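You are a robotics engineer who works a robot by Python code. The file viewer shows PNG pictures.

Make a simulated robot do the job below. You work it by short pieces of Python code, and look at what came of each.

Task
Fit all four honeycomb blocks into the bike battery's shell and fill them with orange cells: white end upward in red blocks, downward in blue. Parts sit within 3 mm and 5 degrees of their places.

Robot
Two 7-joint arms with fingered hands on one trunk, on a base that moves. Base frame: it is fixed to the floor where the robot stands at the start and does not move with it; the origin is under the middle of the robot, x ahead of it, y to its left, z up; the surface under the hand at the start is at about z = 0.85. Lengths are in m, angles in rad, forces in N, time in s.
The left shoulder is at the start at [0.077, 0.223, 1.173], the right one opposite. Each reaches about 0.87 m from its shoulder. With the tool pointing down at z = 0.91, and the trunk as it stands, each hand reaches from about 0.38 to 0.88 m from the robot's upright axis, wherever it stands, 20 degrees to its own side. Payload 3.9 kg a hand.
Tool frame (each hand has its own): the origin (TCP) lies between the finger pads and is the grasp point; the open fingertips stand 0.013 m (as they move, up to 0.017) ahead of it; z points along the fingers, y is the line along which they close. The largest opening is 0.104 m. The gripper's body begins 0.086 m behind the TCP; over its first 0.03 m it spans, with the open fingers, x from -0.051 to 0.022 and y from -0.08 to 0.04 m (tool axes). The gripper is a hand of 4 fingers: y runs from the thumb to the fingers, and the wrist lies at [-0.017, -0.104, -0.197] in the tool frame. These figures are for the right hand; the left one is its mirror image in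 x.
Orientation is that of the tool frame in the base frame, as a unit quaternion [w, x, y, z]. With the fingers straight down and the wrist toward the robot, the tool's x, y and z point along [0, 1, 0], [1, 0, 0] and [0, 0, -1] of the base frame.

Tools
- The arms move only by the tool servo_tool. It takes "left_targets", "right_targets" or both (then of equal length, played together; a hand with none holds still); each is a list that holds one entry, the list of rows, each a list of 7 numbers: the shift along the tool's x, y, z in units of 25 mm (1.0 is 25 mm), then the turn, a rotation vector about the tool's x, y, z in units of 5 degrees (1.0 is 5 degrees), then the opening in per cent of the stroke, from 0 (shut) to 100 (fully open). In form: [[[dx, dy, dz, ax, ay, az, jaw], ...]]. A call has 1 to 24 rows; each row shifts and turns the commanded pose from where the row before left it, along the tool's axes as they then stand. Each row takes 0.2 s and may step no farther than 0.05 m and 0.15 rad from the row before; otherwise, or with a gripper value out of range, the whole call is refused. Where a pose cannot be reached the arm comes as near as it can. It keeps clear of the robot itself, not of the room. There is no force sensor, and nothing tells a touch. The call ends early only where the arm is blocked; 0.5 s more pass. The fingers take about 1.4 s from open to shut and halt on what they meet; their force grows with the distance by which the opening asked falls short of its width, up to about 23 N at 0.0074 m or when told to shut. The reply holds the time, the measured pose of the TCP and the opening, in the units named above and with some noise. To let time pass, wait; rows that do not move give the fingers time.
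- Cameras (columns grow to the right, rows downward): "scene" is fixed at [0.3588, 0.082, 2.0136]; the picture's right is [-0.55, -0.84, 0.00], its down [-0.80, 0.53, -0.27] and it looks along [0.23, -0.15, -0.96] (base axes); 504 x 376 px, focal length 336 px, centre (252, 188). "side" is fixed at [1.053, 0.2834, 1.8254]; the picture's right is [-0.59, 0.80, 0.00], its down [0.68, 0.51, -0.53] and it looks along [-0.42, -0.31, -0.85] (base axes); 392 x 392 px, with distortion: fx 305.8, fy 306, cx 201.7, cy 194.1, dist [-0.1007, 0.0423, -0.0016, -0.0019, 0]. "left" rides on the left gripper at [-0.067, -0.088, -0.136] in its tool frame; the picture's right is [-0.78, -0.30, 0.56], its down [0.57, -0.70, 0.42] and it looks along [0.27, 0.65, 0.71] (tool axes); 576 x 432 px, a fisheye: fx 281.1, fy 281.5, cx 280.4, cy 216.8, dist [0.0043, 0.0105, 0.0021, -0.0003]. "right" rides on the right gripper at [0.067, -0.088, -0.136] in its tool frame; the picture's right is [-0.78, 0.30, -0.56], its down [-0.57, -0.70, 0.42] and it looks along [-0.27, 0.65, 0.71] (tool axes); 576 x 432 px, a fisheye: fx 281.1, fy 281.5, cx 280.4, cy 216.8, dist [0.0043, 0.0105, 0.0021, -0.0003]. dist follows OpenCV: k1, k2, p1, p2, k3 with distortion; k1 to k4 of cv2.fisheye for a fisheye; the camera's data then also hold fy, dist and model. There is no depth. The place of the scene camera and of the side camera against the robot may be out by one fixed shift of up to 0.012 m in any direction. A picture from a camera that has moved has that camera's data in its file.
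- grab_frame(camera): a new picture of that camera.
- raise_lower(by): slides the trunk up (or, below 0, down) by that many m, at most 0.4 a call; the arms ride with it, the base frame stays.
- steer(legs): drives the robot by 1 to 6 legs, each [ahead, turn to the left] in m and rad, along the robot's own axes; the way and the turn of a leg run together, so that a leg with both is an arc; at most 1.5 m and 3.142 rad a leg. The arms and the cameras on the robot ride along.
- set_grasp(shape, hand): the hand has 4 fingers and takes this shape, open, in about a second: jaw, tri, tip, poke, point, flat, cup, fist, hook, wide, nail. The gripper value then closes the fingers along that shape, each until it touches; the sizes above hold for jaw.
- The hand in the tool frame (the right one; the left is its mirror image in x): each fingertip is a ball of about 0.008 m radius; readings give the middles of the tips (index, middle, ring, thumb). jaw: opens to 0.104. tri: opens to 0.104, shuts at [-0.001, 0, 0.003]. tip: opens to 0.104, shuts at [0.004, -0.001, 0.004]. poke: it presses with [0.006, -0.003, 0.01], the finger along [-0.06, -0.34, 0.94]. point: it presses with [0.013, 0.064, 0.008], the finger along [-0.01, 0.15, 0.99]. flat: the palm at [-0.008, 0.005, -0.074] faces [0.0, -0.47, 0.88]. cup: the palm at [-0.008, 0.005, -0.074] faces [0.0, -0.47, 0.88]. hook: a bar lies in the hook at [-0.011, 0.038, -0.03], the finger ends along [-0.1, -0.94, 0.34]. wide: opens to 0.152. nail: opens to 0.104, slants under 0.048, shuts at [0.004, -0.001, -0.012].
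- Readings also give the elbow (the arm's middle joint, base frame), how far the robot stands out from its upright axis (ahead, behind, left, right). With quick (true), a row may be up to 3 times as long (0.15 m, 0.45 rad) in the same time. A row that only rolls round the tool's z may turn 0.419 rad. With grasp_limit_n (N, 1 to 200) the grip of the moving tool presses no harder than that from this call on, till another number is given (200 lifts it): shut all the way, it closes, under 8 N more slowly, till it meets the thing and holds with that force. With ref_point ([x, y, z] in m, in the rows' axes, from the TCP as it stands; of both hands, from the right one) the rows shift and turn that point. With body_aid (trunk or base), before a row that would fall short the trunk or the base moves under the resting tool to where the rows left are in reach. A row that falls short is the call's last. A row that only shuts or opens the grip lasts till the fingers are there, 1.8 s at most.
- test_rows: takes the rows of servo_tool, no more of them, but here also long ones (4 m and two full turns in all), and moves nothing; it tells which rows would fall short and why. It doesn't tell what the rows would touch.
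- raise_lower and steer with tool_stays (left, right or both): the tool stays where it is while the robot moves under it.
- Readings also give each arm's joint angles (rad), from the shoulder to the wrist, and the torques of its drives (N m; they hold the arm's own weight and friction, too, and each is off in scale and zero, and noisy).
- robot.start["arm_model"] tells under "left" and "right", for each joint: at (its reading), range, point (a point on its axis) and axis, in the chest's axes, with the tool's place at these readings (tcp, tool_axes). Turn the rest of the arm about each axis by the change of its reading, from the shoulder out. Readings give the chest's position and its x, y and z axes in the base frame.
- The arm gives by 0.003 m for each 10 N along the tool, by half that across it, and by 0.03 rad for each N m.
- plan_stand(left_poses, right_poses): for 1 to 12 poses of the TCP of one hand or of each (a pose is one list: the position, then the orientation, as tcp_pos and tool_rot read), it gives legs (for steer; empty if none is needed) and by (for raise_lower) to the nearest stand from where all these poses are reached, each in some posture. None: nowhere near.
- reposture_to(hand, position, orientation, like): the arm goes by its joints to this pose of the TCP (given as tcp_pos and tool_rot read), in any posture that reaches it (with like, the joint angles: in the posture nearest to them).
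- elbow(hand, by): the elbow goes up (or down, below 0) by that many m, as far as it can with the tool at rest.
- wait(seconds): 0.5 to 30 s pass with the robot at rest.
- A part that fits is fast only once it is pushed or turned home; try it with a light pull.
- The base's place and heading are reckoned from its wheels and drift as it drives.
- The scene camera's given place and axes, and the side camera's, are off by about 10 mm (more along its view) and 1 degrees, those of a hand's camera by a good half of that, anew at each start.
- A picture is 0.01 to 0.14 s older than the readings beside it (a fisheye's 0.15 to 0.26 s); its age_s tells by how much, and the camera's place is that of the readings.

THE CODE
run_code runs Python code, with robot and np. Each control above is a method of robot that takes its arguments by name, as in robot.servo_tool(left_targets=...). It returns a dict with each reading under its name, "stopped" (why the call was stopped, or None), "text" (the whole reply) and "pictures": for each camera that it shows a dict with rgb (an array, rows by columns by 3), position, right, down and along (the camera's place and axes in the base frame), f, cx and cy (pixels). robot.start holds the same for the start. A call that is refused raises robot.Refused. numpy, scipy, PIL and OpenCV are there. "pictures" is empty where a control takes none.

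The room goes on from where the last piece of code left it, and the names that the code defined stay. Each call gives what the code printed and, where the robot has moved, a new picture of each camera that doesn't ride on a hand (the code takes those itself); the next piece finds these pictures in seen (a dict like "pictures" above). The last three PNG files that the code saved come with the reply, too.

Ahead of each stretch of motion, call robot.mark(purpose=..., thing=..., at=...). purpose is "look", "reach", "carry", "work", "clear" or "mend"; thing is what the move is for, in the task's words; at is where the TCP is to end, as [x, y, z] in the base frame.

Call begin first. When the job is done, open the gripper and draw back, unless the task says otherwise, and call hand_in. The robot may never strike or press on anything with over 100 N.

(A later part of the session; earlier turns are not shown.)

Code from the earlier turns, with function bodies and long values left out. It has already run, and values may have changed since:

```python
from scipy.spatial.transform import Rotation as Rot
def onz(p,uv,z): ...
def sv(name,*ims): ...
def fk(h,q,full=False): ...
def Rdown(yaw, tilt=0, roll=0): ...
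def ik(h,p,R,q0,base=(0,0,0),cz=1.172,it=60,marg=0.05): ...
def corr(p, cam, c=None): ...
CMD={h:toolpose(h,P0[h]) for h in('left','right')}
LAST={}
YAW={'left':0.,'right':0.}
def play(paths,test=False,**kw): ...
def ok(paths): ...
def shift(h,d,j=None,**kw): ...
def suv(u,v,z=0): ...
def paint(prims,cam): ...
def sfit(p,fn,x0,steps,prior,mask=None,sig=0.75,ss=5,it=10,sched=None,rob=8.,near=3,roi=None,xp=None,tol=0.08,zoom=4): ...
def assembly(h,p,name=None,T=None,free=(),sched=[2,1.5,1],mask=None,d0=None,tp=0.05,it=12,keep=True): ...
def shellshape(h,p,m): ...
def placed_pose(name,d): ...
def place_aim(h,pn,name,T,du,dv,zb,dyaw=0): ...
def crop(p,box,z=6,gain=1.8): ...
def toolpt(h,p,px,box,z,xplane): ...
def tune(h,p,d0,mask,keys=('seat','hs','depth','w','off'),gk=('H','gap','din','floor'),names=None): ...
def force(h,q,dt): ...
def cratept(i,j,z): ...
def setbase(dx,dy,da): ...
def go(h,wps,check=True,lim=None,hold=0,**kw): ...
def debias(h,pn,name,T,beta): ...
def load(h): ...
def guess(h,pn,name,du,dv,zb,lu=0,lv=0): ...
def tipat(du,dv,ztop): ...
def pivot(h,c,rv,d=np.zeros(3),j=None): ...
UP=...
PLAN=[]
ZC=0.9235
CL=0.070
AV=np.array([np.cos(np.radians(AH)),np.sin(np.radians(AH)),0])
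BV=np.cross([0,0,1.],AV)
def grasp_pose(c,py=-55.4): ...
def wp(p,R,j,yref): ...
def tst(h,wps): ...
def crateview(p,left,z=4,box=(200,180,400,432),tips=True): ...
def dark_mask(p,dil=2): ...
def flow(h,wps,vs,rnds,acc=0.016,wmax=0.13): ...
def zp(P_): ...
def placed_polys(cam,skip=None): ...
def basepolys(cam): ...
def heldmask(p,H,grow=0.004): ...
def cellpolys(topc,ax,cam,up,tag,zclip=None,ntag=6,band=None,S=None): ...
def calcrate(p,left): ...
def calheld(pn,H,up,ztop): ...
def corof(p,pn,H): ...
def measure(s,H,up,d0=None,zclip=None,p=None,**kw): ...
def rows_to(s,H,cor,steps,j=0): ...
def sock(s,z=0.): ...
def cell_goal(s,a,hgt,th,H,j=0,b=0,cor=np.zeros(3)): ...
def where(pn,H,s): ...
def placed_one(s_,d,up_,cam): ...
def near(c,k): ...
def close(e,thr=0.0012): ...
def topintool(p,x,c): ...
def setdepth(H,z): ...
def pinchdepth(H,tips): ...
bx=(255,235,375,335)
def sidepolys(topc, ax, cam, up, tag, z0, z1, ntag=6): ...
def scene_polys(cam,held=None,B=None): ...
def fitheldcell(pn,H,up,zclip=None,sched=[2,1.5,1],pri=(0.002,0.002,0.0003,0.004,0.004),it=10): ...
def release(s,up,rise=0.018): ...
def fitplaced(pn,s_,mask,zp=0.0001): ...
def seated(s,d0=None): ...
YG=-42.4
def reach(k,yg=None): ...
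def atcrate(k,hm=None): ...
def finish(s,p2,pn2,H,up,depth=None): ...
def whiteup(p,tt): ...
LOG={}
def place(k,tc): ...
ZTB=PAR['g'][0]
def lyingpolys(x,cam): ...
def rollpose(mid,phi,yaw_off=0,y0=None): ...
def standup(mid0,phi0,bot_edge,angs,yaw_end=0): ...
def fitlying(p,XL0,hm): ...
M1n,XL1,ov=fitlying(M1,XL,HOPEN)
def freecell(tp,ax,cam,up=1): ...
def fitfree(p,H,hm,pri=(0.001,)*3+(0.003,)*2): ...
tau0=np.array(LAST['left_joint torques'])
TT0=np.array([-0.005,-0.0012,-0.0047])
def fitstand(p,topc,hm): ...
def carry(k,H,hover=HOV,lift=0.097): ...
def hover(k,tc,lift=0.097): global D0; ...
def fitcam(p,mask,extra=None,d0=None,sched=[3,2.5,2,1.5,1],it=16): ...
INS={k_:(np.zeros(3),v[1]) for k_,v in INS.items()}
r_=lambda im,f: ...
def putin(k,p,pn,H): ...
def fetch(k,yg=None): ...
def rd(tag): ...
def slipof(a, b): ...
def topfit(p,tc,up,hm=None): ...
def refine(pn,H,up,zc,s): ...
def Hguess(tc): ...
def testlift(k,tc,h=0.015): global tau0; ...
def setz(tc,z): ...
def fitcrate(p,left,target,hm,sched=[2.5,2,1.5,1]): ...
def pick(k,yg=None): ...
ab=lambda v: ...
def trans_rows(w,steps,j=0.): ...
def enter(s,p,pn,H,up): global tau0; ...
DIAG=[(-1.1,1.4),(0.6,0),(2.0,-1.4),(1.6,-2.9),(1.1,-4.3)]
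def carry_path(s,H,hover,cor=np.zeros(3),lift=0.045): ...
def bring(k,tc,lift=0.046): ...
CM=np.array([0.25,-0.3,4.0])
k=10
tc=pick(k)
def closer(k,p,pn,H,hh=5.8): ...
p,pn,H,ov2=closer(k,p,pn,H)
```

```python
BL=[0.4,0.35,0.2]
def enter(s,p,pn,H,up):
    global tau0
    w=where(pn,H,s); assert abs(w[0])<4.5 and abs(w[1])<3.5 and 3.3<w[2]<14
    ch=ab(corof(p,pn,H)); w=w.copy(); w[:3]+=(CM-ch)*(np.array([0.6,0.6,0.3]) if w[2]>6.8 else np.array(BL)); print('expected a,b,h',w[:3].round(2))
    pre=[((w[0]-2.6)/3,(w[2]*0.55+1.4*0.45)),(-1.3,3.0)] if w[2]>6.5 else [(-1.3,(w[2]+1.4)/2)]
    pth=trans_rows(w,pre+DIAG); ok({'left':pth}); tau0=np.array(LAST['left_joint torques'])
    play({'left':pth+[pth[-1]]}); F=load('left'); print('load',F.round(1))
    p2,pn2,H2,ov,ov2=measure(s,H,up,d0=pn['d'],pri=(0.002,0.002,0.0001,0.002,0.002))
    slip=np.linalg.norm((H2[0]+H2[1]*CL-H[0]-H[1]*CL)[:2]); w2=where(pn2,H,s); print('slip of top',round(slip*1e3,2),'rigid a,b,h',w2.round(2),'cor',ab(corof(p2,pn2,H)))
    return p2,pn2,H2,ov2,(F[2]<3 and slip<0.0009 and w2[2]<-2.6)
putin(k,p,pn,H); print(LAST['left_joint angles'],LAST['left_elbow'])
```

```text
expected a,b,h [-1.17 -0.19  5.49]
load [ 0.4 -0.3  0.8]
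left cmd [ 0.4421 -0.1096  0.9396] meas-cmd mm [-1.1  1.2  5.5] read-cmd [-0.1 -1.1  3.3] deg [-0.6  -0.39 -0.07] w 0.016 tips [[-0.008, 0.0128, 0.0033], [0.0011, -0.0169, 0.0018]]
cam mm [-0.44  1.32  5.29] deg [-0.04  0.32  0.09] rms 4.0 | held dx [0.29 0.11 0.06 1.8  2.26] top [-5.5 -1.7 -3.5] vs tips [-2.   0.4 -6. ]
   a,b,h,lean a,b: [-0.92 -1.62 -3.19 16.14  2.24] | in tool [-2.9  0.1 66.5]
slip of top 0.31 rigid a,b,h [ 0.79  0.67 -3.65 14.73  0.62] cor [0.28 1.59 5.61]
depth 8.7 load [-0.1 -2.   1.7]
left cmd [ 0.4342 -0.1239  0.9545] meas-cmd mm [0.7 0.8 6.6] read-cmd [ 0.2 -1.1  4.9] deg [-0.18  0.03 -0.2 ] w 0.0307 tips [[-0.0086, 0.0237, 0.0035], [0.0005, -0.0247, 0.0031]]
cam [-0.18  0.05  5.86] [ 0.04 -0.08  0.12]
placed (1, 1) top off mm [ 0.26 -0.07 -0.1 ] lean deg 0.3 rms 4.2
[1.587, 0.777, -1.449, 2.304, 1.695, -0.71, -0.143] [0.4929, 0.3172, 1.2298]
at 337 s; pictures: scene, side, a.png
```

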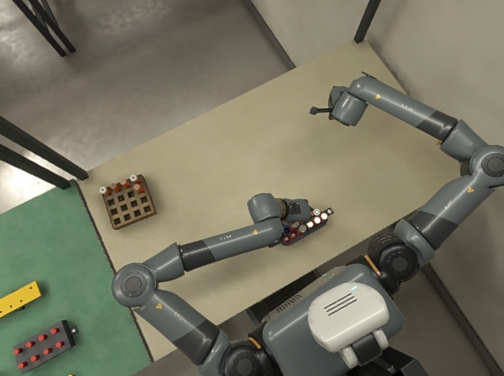

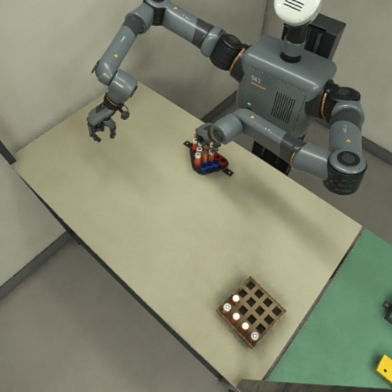

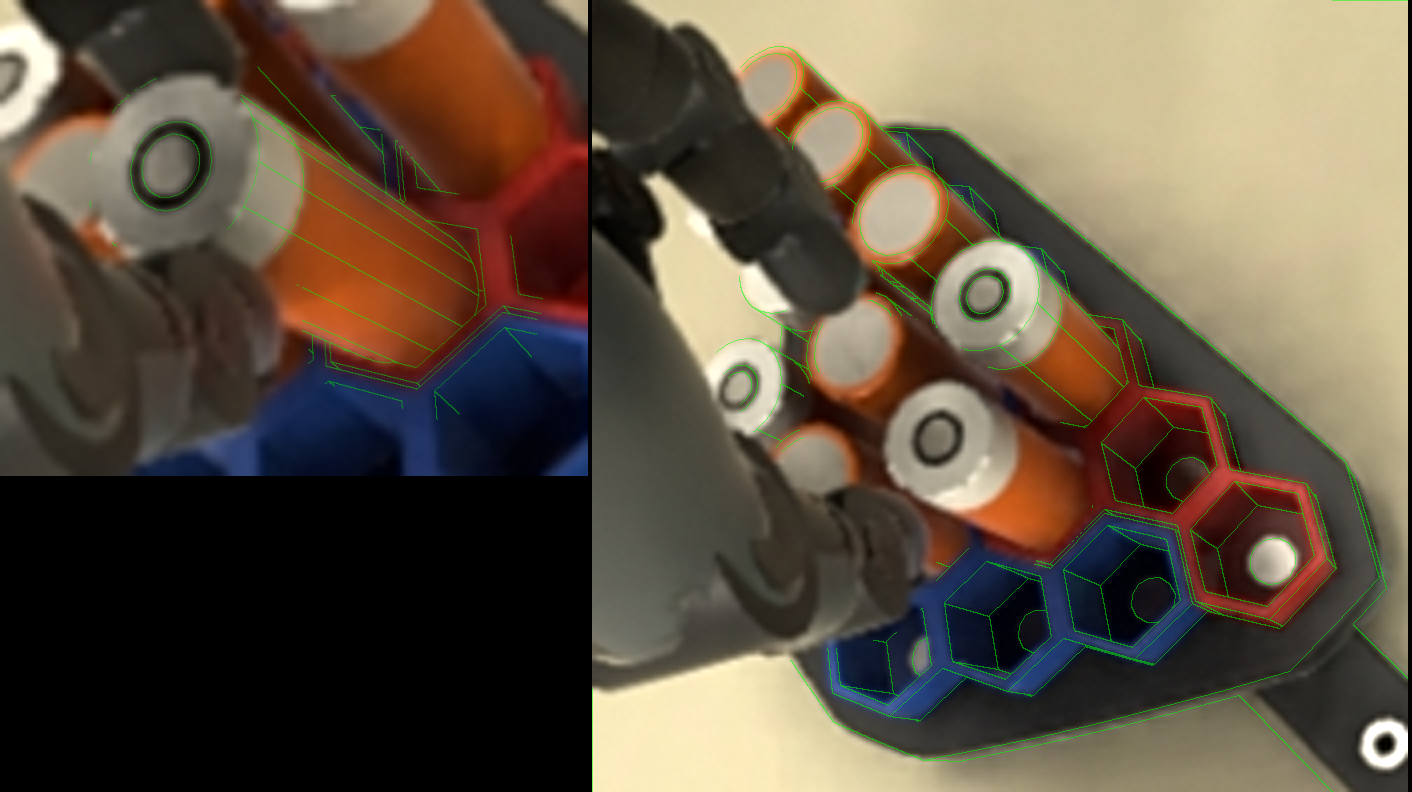

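```python
def pretest(k):
    c,s=PLAN[k]; g=cratept(*c,ZC)-Rdown(YG)@TT0; H_=Hguess(TT0)
    t=tst('left',[(np.r_[g[:2],0.982],YG),(g,YG),(g+[0,0,0.066],YG),cell_goal(s,50,58,15,H_),cell_goal(s,0,-8,15,H_),cell_goal(s,0,-13,0,H_),cell_goal(s,0,15,0,H_)]).split('left fingertips')[0].strip()
    print(k,t); return 'every row is in reach' in t
res=[pretest(k_) for k_ in range(11,16)]; assert res[0]
CM=np.array([0.4,0.5,5.0]); COR=AV*0.0006+BV*0.0005+np.array([0,0,0.0049]); GC=np.array([-0.0003,-0.0003,-0.0016])
k=11; c,s=PLAN[k]; tc=pick(k); sl=testlift(k,tc); p,pn,H=bring(k,tc,lift=0.05)
```

```text
11 every row is in reach
12 every row is in reach
13 every row is in reach
14 every row is in reach
15 every row is in reach
rows 17
left cmd [0.833  0.2548 0.9204] meas-cmd mm [-0.4  2.1  2.6] read-cmd [-0.2  0.9  1.9] deg [-0.09 -0.43 -0.13] w 0.0312 tips [[-0.0086, 0.0237, 0.0035], [0.0005, -0.0247, 0.0031]]
crate fit mm [ 0.73  1.47 -0.35] deg [-0.11 -0.06  0.19] cell [0.14 0.82] rms 5.3 | top in tool [-6.4 -1.4 -3.3]
hand off its aim mm [1.11 0.87 1.35] tool [-1.39 -0.24  1.35]
white up? 0 [124.  58.  18.] wanted 0
closed w 0.0151 [[-0.0078, 0.0134, 0.0042], [0.0015, -0.0166, 0.0026]]
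left cmd [0.8322 0.2542 0.9195] meas-cmd mm [-0.4  0.8  2. ] read-cmd [-0.2  0.6  1.8] deg [-0.13 -0.37  0.03] w 0.0151 tips [[-0.0078, 0.0134, 0.0042], [0.0015, -0.0166, 0.0026]]
crate fit mm [-0.27  0.91 -0.49] deg [-0.05 -0.11  0.13] cell [-0.01  1.04] rms 4.6 | top in tool [-4.4 -1.2 -4.4]
hand off its aim mm [-0.42 -0.41  0.33] tool [0.58 0.03 0.33]
lifted t 344.7 w 0.0149 [[-8.1, 13.8, 4.2], [11.4, -3.1, -56.8], [30.8, -5.5, -64.1], [1.5, -16.6, 2.6]] None
load [ 0.  -0.2  0.3]
slip down, across [-0.29 -0.4 ] top [-4.6 -1.2 -4.4]
acc 0.008
rows 21
left cmd [ 0.4873 -0.114   0.952 ] meas-cmd mm [1.5 0.6 3.9] read-cmd [ 3.  -0.8  3.6] deg [-0.49 -0.08 -0.3 ] w 0.0149 tips [[-0.0081, 0.0138, 0.0042], [0.0015, -0.0166, 0.0026]]
cam mm [0.57 1.29 4.28] deg [-0.23 -0.05  0.37] rms 4.3 | held dx [ 0.18  0.3   0.04 -0.27 -0.42] top [-4.  -1.2 -4.3] vs tips [-0.7  0.2 -7.7]
   a,b,h,lean a,b: [ 0.26 -0.89  8.52 14.67 -0.23] | in tool [-4.5 -1.9 65.7]
depth -4.4 (by pinch -3.6) -> a,b,h,lean: [ 0.28 -0.92  8.55 14.65 -0.04] in tool [-4.5 -1.9 65.6]
cor [1.21 0.42 4.54]
top since the lift check [0.33 0.04 0.  ]
at 349 s; pictures: scene, side, a.png
```

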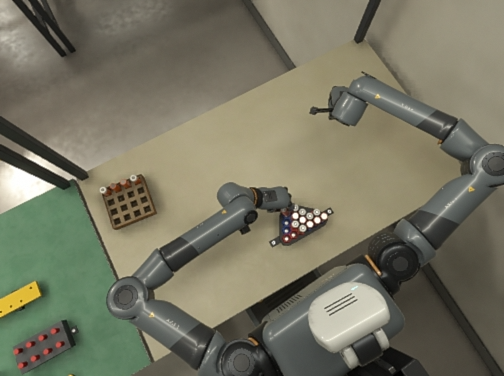

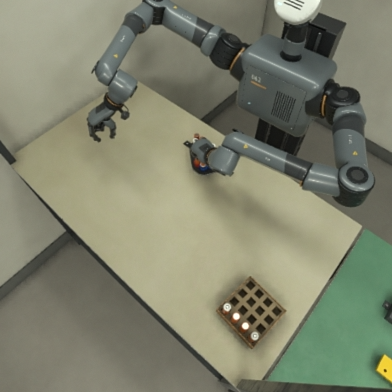

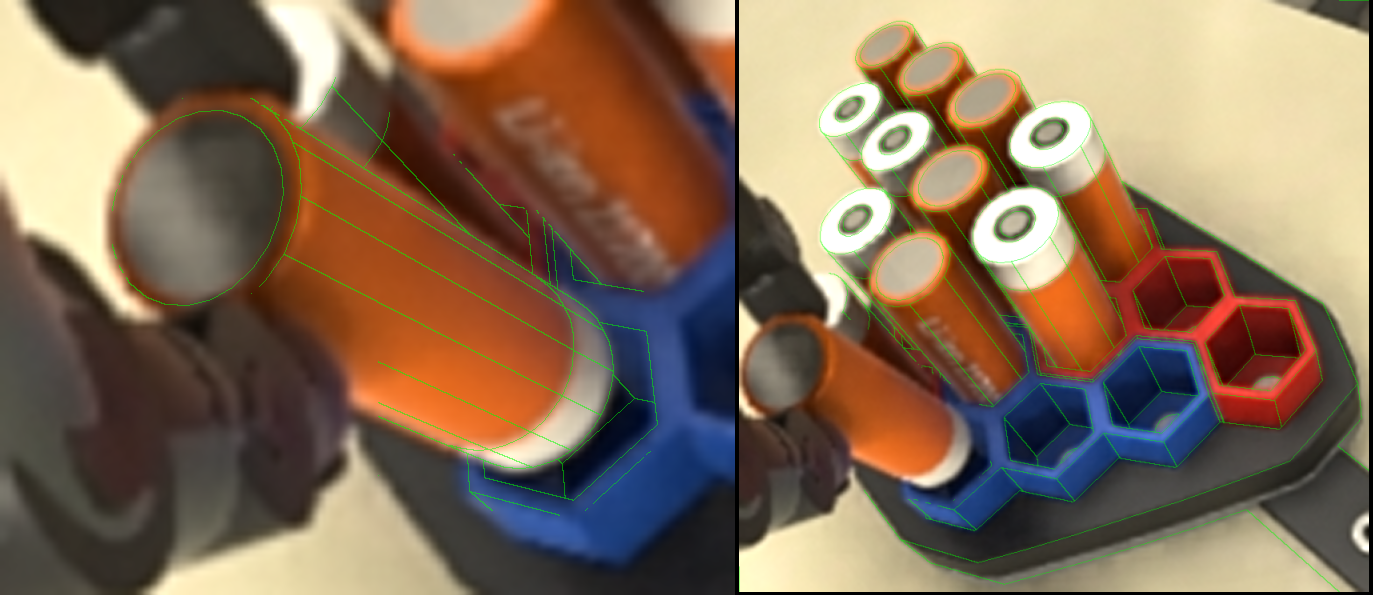

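```python
CM=np.array([0.4,0.0,4.9]); putin(k,p,pn,H)
```

```text
expected a,b,h [-0.11 -0.47  8.66]
load [-0.8 -0.3  1.8]
left cmd [ 0.4876 -0.1127  0.939 ] meas-cmd mm [ 0.7 -0.2  6.6] read-cmd [ 1.7 -1.   4. ] deg [-0.53 -0.21 -0.26] w 0.0148 tips [[-0.0081, 0.0138, 0.0042], [0.0006, -0.017, 0.0032]]
cam mm [0.64 1.81 5.8 ] deg [-0.4  -0.02  0.46] rms 4.3 | held dx [ 0.18 -0.    0.03  0.11  1.48] top [-4.1 -1.2 -4.3] vs tips [-0.3  0.4 -8. ]
   a,b,h,lean a,b: [ 0.18 -0.99 -2.28 16.01  0.29] | in tool [-4.4 -0.4 65.7]
slip of top 0.18 rigid a,b,h [ 1.55 -0.53 -2.63 14.81  0.05] cor [ 1.11 -0.83  6.32]
depth 7.8 load [-1.1 -1.5  1.7]
left cmd [ 0.4773 -0.126   0.9539] meas-cmd mm [1.2 0.  4.7] read-cmd [ 1.7 -1.5  2. ] deg [-0.42 -0.02 -0.06] w 0.0303 tips [[-0.009, 0.0215, 0.004], [0.001, -0.0248, 0.0031]]
cam [0.51 0.47 4.61] [-0.37 -0.02  0.02]
placed (0, 3) top off mm [-0.1  -0.04  0.02] lean deg 0.1 rms 4.6
at 355 s; pictures: scene, side, a.png
```

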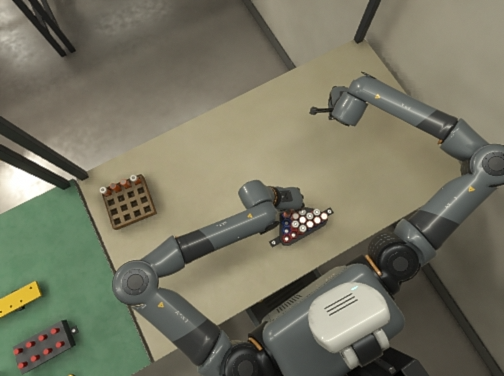

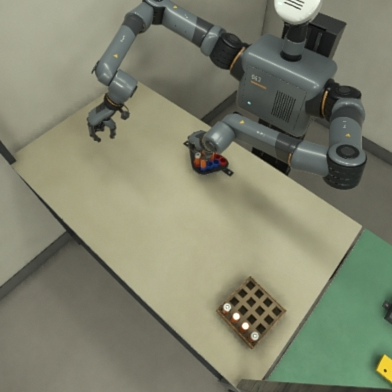

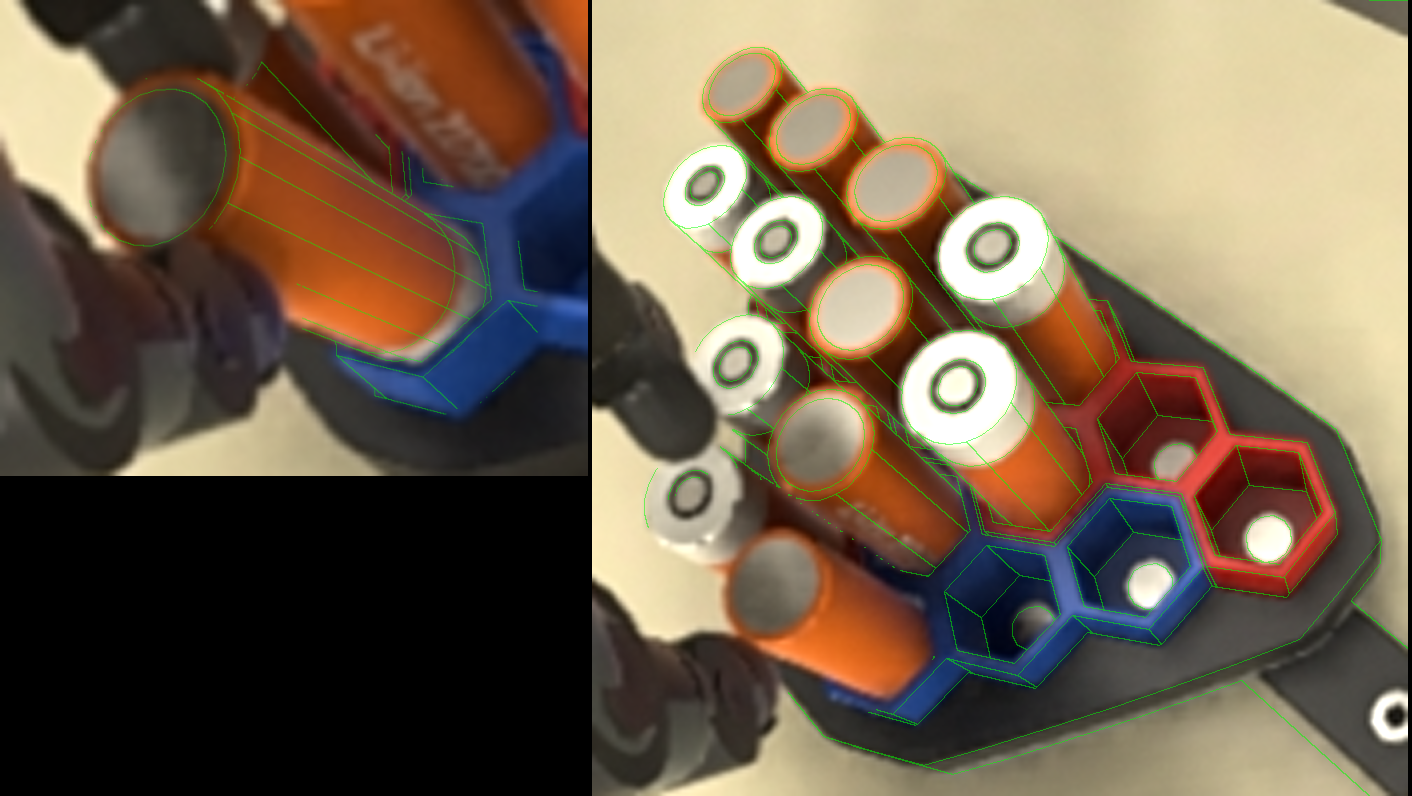

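```python
CM=np.array([0.5,0.6,5.6]); COR=AV*0.0007+BV*0.0007+np.array([0,0,0.005]); GC=np.array([-0.0003,0.0006,-0.0011]); DIAG[-1]=(1.0,-4.6)
k=12; assert pretest(k); c,s=PLAN[k]; tc=pick(k); sl=testlift(k,tc); p,pn,H=bring(k,tc,lift=0.05)
```

```text
12 every row is in reach
rows 17
left cmd [0.8684 0.2474 0.9199] meas-cmd mm [-3.3 -1.   2.3] read-cmd [-1.6 -1.   0.7] deg [-0.04 -0.54 -0.01] w 0.0305 tips [[-0.0092, 0.0235, 0.0042], [-0.0006, -0.0238, 0.003]]
crate fit mm [-0.91 -0.74 -0.8 ] deg [-0.06 -0.14  0.15] cell [-0.36  0.47] rms 4.6 | top in tool [-3.7 -2.5 -4.3]
hand off its aim mm [ 0.08 -1.82  0.41] tool [ 1.29 -1.28  0.41]
white up? 1 [134. 124. 104.] wanted 1
closed w 0.0159 [[-0.0072, 0.0135, 0.0043], [0.0005, -0.0169, 0.0027]]
left cmd [0.8683 0.2485 0.9196] meas-cmd mm [-1.9 -1.1  1.2] read-cmd [-0.8  0.2 -0.9] deg [-0.13 -0.44  0.02] w 0.0159 tips [[-0.0072, 0.0135, 0.0043], [0.0005, -0.0169, 0.0027]]
crate fit mm [-0.07  0.23 -1.61] deg [-0.02 -0.11  0.2 ] cell [-0.19  1.46] rms 4.7 | top in tool [-5.  -2.1 -5.4]
hand off its aim mm [ 0.67 -0.57 -0.72] tool [-0.03 -0.88 -0.72]
lifted t 362.1 w 0.0155 [[-7.2, 13.5, 4.3], [10.7, -2.5, -57.4], [30.8, -4.4, -64.2], [0.5, -16.9, 2.7]] None
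load [ 0.   0.  -0.3]
slip down, across [ 0.27 -0.55] top [-5.7 -2.4 -5.4]
acc 0.008
rows 22
left cmd [ 0.4186 -0.0962  0.9512] meas-cmd mm [-0.1 -0.3  2.7] read-cmd [ 2.1 -1.3  1.7] deg [-0.18 -0.17  0.  ] w 0.0165 tips [[-0.0072, 0.0135, 0.0043], [0.0006, -0.0171, 0.0027]]
cam mm [1.02 0.03 3.62] deg [ 0.02  0.22 -0.09] rms 3.9 | held dx [-0.98  0.65  0.04  0.09 -0.1 ] top [-5.8 -1.7 -5.2] vs tips [-2.5  0.1 -8.7]
   a,b,h,lean a,b: [-0.78 -0.96  7.72 14.31  0.5 ] | in tool [-4.7 -2.5 64.8]
depth -5.3 (by pinch -5.0) -> a,b,h,lean: [-0.76 -0.94  7.74 14.32  0.49] in tool [-4.8 -2.5 64.7]
cor [0.35 0.14 3.78]
top since the lift check [-0.24  0.52  0.  ]
at 367 s; pictures: scene, side, a.png
```

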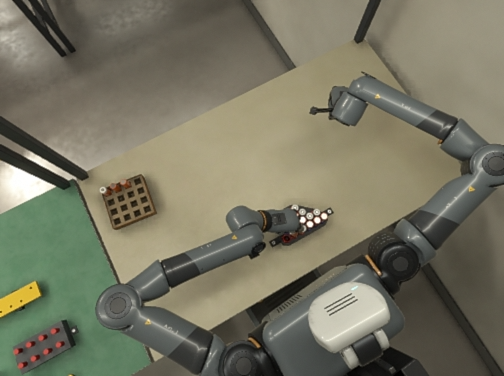

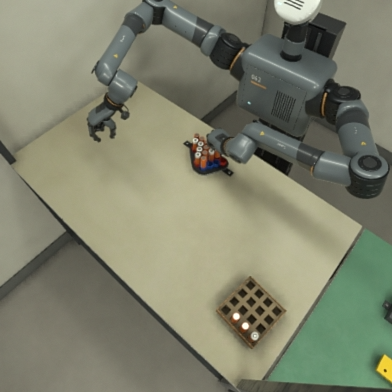

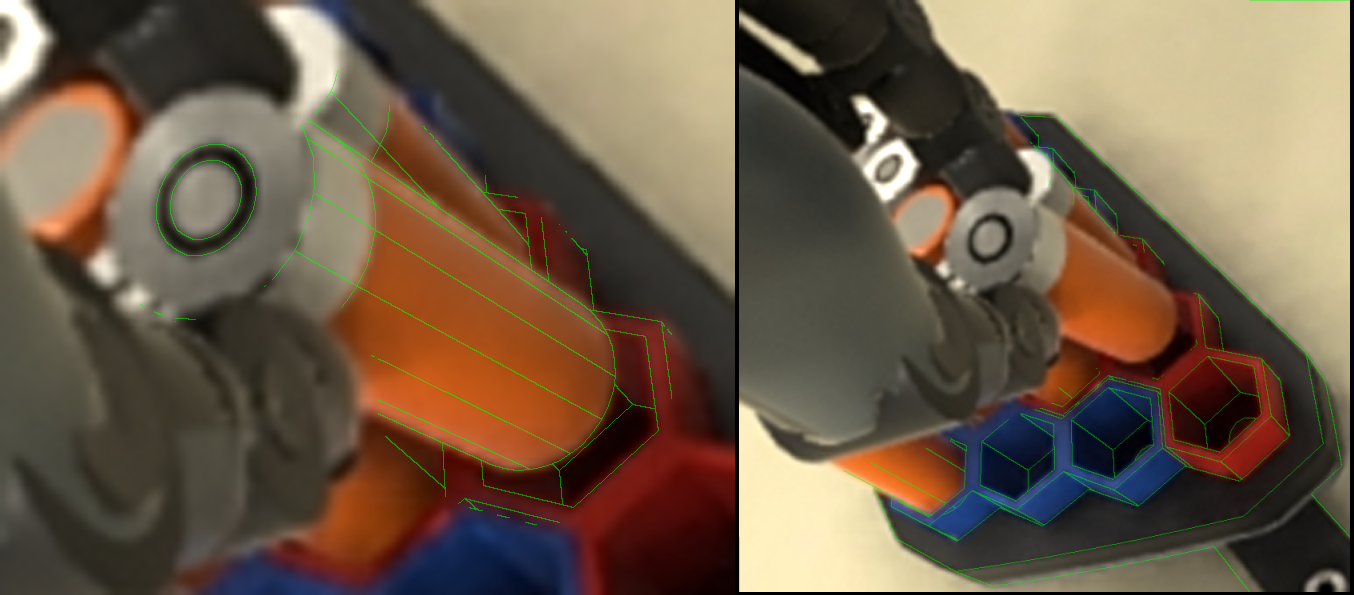

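```python
H,_=refine(pn,H,1,-0.0049,s); CM=np.array([0.3,0.0,4.7]); putin(k,p,pn,H)
```

```text
depth -4.9 (by pinch -4.9) -> a,b,h,lean: [-0.98 -1.05  7.44 14.27  0.43] in tool [-4.7 -2.3 65.1]
expected a,b,h [-0.99 -0.93  7.72]
load [-0.5 -0.1  1.2]
left cmd [ 0.419  -0.094   0.9389] meas-cmd mm [-0.3 -0.1  6. ] read-cmd [-0.2 -0.9  5.7] deg [-0.19 -0.19 -0.1 ] w 0.0156 tips [[-0.0072, 0.0135, 0.0043], [0.0011, -0.0174, 0.0029]]
cam mm [ 1.7  -0.02  6.53] deg [ 0.22  0.28 -0.12] rms 3.9 | held dx [ 0.96 -0.14  0.   -0.4   2.07] top [-4.7 -1.7 -4.9] vs tips [-1.7  0.3 -8.5]
   a,b,h,lean a,b: [-0.35 -0.34 -1.64 16.16 -0.39] | in tool [-5.1 -0.3 65.1]
slip of top 0.97 rigid a,b,h [ 1.68 -0.24 -2.19 14.14  0.26] cor [ 0.99 -0.32  6.47]
Traceback (most recent call last):
  File "code175", line 1, in <module>
    H,_=refine(pn,H,1,-0.0049,s); CM=np.array([0.3,0.0,4.7]); putin(k,p,pn,H)
                                                              ~~~~~^^^^^^^^^^
  File "code147", line 3, in putin
    if not good: sv('a.png',oe,crop(p2,bx,6,1.6)); raise RuntimeError('not in')
                                                   ^^^^^^^^^^^^^^^^^^^^^^^^^^^^
RuntimeError: not in
at 369 s; pictures: scene, side, a.png
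```

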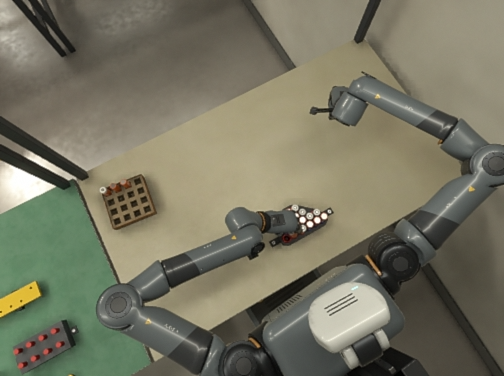

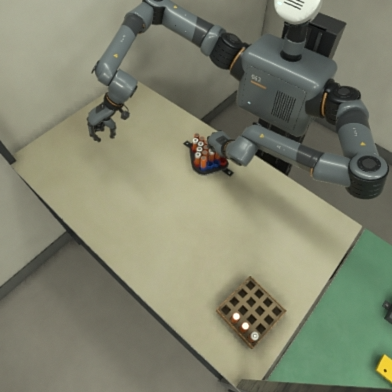

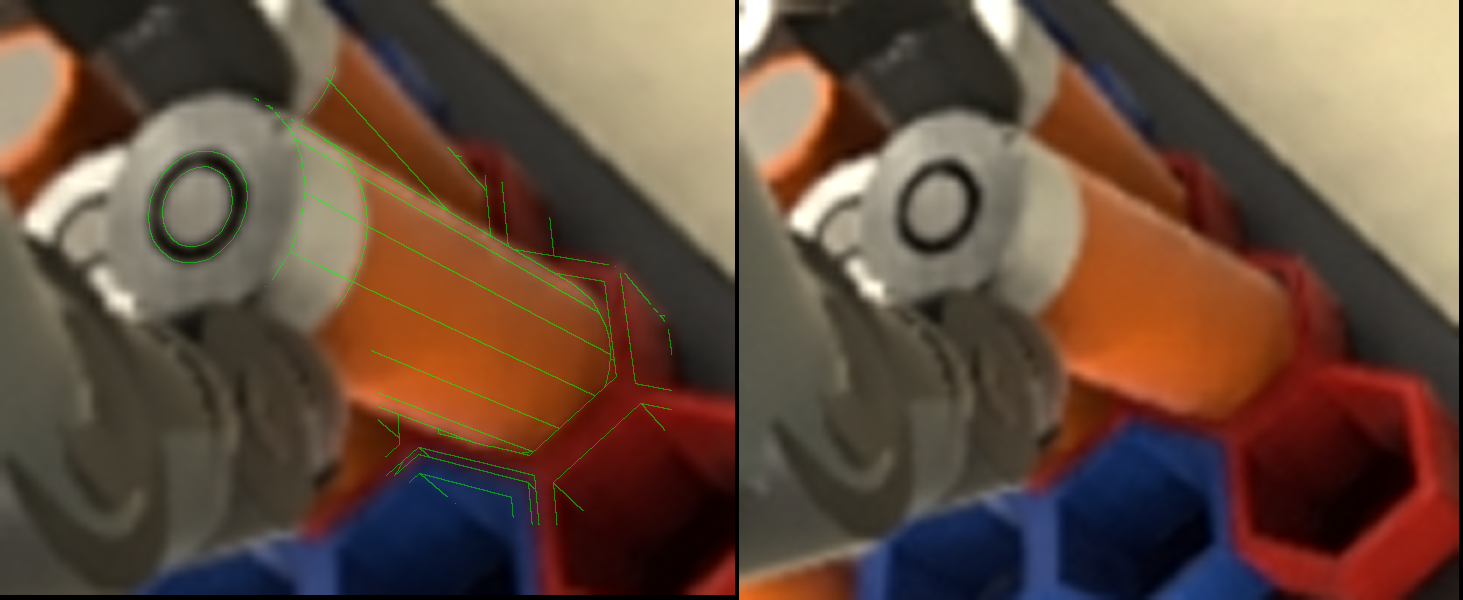

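```python
def deeper(k,dz=2.5):
    c,s=PLAN[k]; L=LOG[k]; H=L['H']
    shift('left',np.array([0,0,-dz/1000])-AV*dz*0.2/1000,n=2,hold=1); F=load('left'); print('load',F.round(1))
    p2,pn2,H2,ov,ov2=measure(s,H,UP[c],d0=L['pn2']['d'],pri=(0.002,0.002,0.0001,0.002,0.002))
    slip=np.linalg.norm((H2[0]+H2[1]*CL-L['H2'][0]-L['H2'][1]*CL)[:2]); w2=where(pn2,H,s); print('further slip',round(slip*1e3,2),'rigid a,b,h',w2.round(2),'cor',ab(corof(p2,pn2,H)))
    L.update(p2=p2,pn2=pn2,H2=H2,oe=ov2); return F[2]<3 and slip<0.0008 and w2[2]<-3
good=deeper(k); print(good)
sv('a.png',LOG[k]['oe'],crop(LOG[k]['p2'],bx,6,1.6))
```

```text
load [-1.7  0.4  5.5]
left cmd [ 0.4187 -0.0944  0.9364] meas-cmd mm [-1.1 -0.2  6.5] read-cmd [-0.2 -0.9  6.4] deg [-0.25 -0.24  0.02] w 0.0163 tips [[-0.0072, 0.0135, 0.0043], [0.0011, -0.0174, 0.0029]]
cam mm [0.1  0.47 6.54] deg [ 0.08  0.25 -0.11] rms 3.9 | held dx [0.62 0.42 0.08 0.8  1.2 ] top [-5.1 -1.1 -4.8] vs tips [-2.   0.8 -8.4]
   a,b,h,lean a,b: [-0.54  0.02 -4.36 14.82  0.66] | in tool [-3.9 -1.1 65.2]
further slip 0.65 rigid a,b,h [ 0.44  1.08 -4.53 14.24  0.37] cor [0.24 1.   6.62]
False
at 370 s; pictures: scene, side, a.png
```

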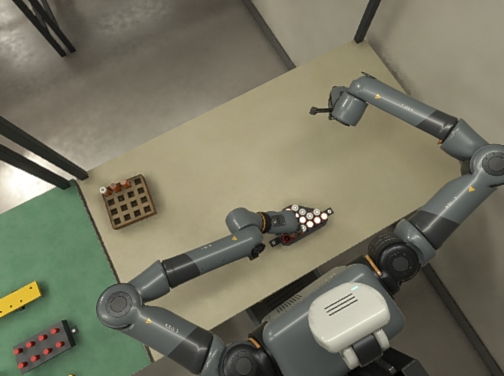

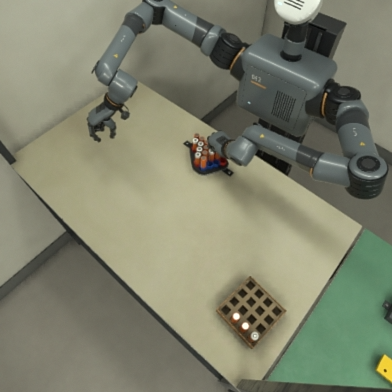

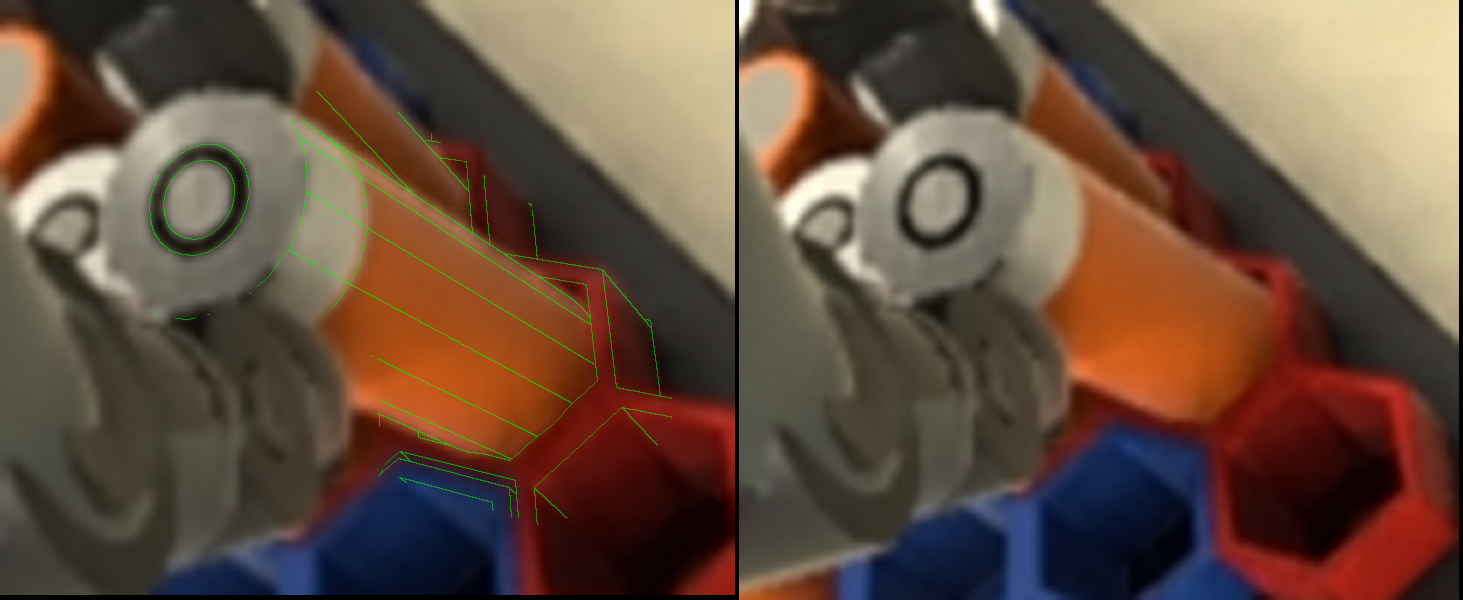

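```python
dt=np.array(LAST['left_joint torques'])-tau0; q=np.array(LAST['left_joint angles']); pp,RR,pts,axs=fk('left',q,True); J=np.cross(axs,pp-pts)
print('dtau',dt.round(2)); print('expected for 5 N up',(-J@[0,0,5.]).round(2)); print(q,LAST['left_elbow'],tau0)
```

```text
dtau [-1.21 -1.16 -1.32 -0.34  0.06 -0.41 -0.06]
expected for 5 N up [-1.05 -0.22 -1.82 -0.16 -0.01 -0.6  -0.08]
[ 1.525  0.955 -1.56   2.384  1.962 -0.443 -0.517] [0.4717, 0.3634, 1.226] [11.48  4.24  9.1  -1.02 -0.36  0.54  0.11]
at 370 s; pictures: none, as the robot has not moved
```

```python
L=LOG[k]; cor=corof(L['p2'],L['pn2'],H)-[0,0,0.0005]-BV*0.0003
pth=rows_to(s,H,cor,[(0.7,-4.2,12),(0.8,-4.2,8),(0.8,-5,4),(0.6,-6.8,1.2),(0.6,-7.5,0.8)]); ok({'left':pth})
play({'left':pth+[pth[-1]]}); F=load('left'); print('load',F.round(1),(np.array(LAST['left_joint torques'])-tau0).round(2))
p3,pn3,H3,ov,ov2=measure(s,H,UP[c],d0=L['pn2']['d'],pri=(0.002,0.002,0.0001,0.001,0.001)); print('rigid',where(pn3,H,s).round(2))
sv('a.png',ov2,crop(p3,bx,6,1.6))
```

```text
load [-1.8 -1.6  3.3] [-0.45 -0.07 -1.06 -1.22 -0.19 -0.05  0.  ]
left cmd [ 0.4114 -0.1075  0.9358] meas-cmd mm [-0.4  0.1  5.8] read-cmd [-0.2 -1.2  5.1] deg [-0.37 -0.04 -0.13] w 0.0163 tips [[-0.0072, 0.0135, 0.0043], [0.0001, -0.0167, 0.0028]]
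cam mm [-0.69 -0.3   4.85] deg [ 0.14 -0.08  0.03] rms 4.3 | held dx [0.48 0.12 0.02 0.05 0.28] top [-5.2 -1.4 -4.9] vs tips [-1.7  0.2 -8.4]
   a,b,h,lean a,b: [-0.07 -0.41 -8.94  0.85 -0.32] | in tool [-4.6 -2.1 65.1]
rigid [ 0.2  -0.3  -8.92  0.64 -0.01]
at 371 s; pictures: scene, side, a.png
```

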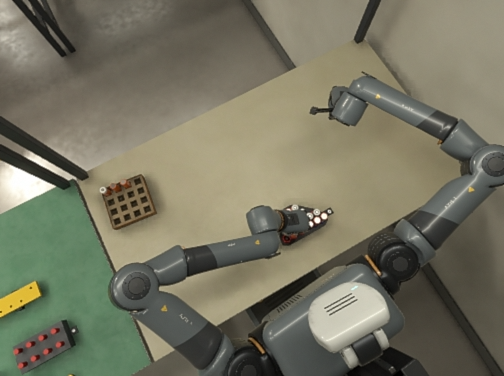

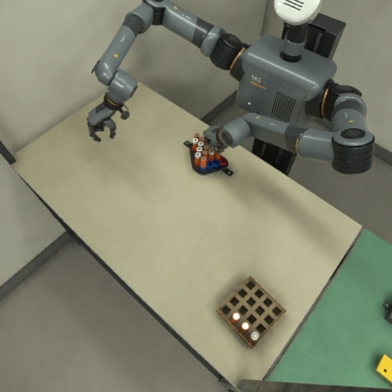

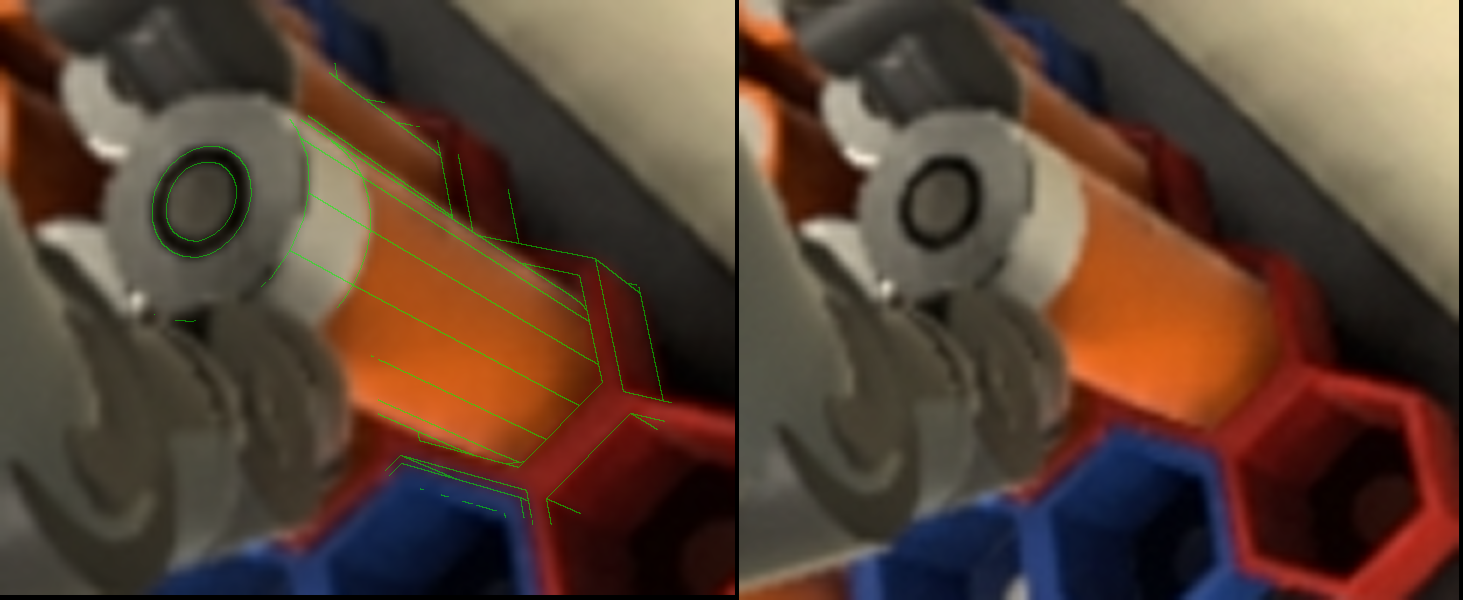

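```python
release(s,UP[c]); p7,pn7,o1,o2=seated(s,d0=pn3['d']); LOG[k].update(p7=p7,pn7=pn7,off=INS[s][0].copy()); INS[s]=(np.zeros(3),UP[c])
print(LAST['left_joint angles'],LAST['left_elbow'])
sv('a.png',o2,o1)
```

```text
left cmd [ 0.4114 -0.1075  0.9538] meas-cmd mm [-0.3  0.8  4.7] read-cmd [2.1 0.4 2.7] deg [-0.41 -0.08 -0.15] w 0.0313 tips [[-0.0089, 0.0223, 0.0047], [-0.0005, -0.0242, 0.0034]]
cam [0.01 1.46 4.18] [-0.1  -0.13 -0.05]
placed (1, 0) top off mm [ 0.06 -0.56 -0.02] lean deg 0.6 rms 4.2
[1.834, 0.833, -1.667, 2.403, 1.775, -0.469, -0.133] [0.4796, 0.3086, 1.2949]
at 373 s; pictures: scene, side, a.png
```

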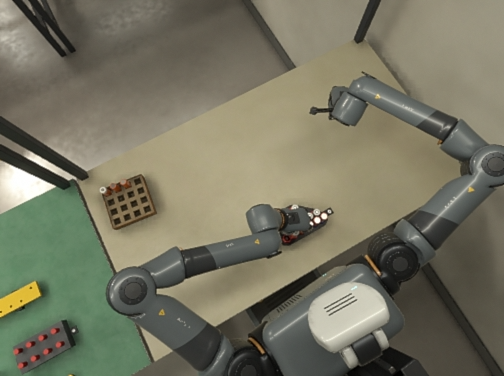

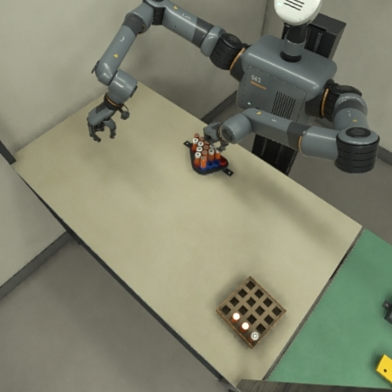

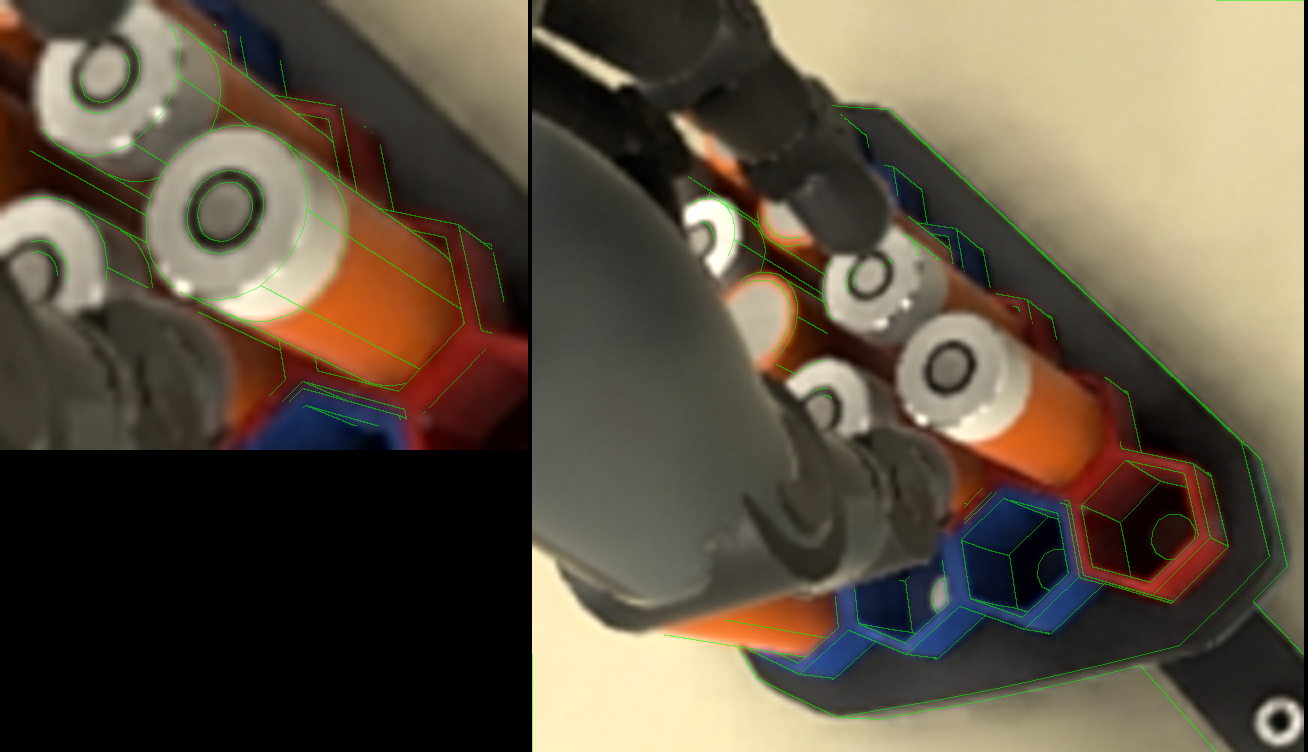

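```python
q=np.array(LAST['left_joint angles']); H_=Hguess(TT0); print(LAST['chest position'])
for k_ in (13,14,15):
    c_,s_=PLAN[k_]; g=cratept(*c_,ZC)-Rdown(YG)@TT0; out=[]
    for nm,st in (('hover',(0,9,15)),('in',(0,-9,0)),('up',(0,9,0))):
        w=cell_goal(s_,*st,H_); q2,o_=ik('left',w[0],Rdown(w[1])@Rot.from_rotvec(w[3]).as_matrix(),q,base=(0.13,0,0),cz=1.174,marg=0.02); print(k_,nm,o_,q2.round(2))
    pretest(k_)
```

```text
[0.1302, -0.0004, 1.1727]
13 hover True [ 1.5   0.93 -1.45  2.22  2.16 -0.59 -0.69]
13 in True [ 1.78  0.78 -1.66  2.26  1.84 -0.54 -0.29]
13 up True [ 1.79  0.8  -1.62  2.26  1.9  -0.57 -0.31]
13 every row is in reach
14 hover True [ 1.51  1.   -1.48  2.32  2.13 -0.55 -0.66]
14 in True [ 1.8   0.83 -1.7   2.36  1.77 -0.49 -0.21]
14 up True [ 1.82  0.86 -1.65  2.37  1.84 -0.53 -0.23]
14 every row is in reach
15 hover True [ 1.53  1.07 -1.51  2.43  2.1  -0.51 -0.63]
15 in True [ 1.84  0.88 -1.75  2.46  1.68 -0.45 -0.12]
15 up True [ 1.85  0.91 -1.69  2.47  1.76 -0.49 -0.15]
15 every row is in reach
at 373 s; pictures: scene, side
```

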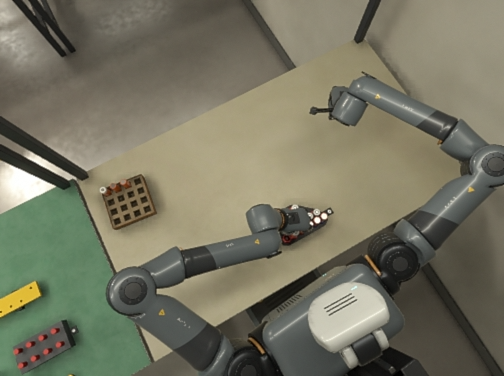

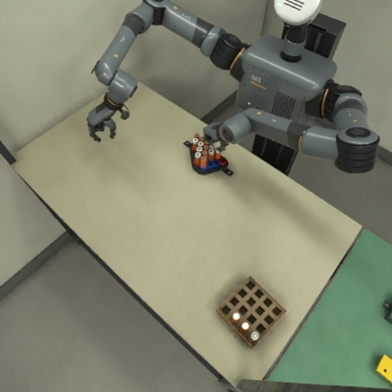

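```python
GC=np.array([-0.0003,0.0003,-0.0012]); COR=AV*0.0007+np.array([0,0,0.0046])
k=13; c,s=PLAN[k]; tc=pick(k); sl=testlift(k,tc); p,pn,H=bring(k,tc,lift=0.05); print(ab(corof(p,pn,H)),LAST['left_joint angles'],LAST['chest position'])
```

```text
rows 19
left cmd [0.8749 0.2831 0.92  ] meas-cmd mm [-0.7  1.5  0.2] read-cmd [ 1.4  1.9 -0.1] deg [-0.12 -0.59  0.07] w 0.0313 tips [[-0.0089, 0.0223, 0.0047], [-0.0005, -0.0242, 0.0034]]
crate fit mm [ 0.96  1.41 -1.46] deg [-0.06 -0.05  0.14] cell [-0.44  0.04] rms 4.6 | top in tool [-7.  -1.9 -4.9]
hand off its aim mm [ 1.88  1.04 -0.19] tool [-2.03 -0.69 -0.19]
white up? 0 [116.  53.  14.] wanted 0
closed w 0.0155 [[-0.0083, 0.014, 0.0035], [0.0013, -0.0156, 0.0032]]
left cmd [0.8737 0.2824 0.9201] meas-cmd mm [ 0.8  1.6 -0.3] read-cmd [1.2 0.7 0.5] deg [-0.17 -0.56  0.04] w 0.0155 tips [[-0.0083, 0.014, 0.0035], [0.0013, -0.0156, 0.0032]]
crate fit mm [ 0.37  1.4  -1.17] deg [-0.09 -0.08  0.11] cell [0.79 0.22] rms 4.5 | top in tool [-4.3 -0.3 -4.4]
hand off its aim mm [-1.13  0.13  0.26] tool [0.67 0.92 0.26]
lifted t 381.3 w 0.0155 [[-8.2, 15.2, 4.1], [10.8, -2.1, -57.9], [29.7, -4.1, -64.0], [0.1, -15.7, 3.2]] None
load [-0.2 -0.2  0.4]
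slip down, across [0.61 0.41] top [-5.3 -0.5 -4.4]
acc 0.008
rows 22
left cmd [ 0.4649 -0.0974  0.9524] meas-cmd mm [1.3 0.2 5. ] read-cmd [ 3.  -1.4  4.5] deg [-0.17 -0.1  -0.43] w 0.0158 tips [[-0.0082, 0.0152, 0.0041], [0.0001, -0.0157, 0.0032]]
cam mm [0.37 1.76 4.82] deg [-0.15 -0.15  0.3 ] rms 4.2 | held dx [ 0.05  0.08 -0.06 -0.26 -0.54] top [-4.1 -0.5 -4.1] vs tips [-0.  -0.2 -7.8]
   a,b,h,lean a,b: [ 0.86  0.07  9.25 14.61 -0.09] | in tool [-4.4 -1.1 65.9]
depth -4.1 (by pinch -2.2) -> a,b,h,lean: [ 0.83  0.    9.21 14.61 -0.  ] in tool [-4.3 -1.1 65.9]
cor [1.17 1.14 4.91]
top since the lift check [ 1.06 -0.26  0.  ]
[ 1.6  -0.31  4.91] [1.588, 0.932, -1.527, 2.213, 2.255, -0.536, -0.749] [0.131, 0.0006, 1.1725]
at 386 s; pictures: scene, side, a.png
```

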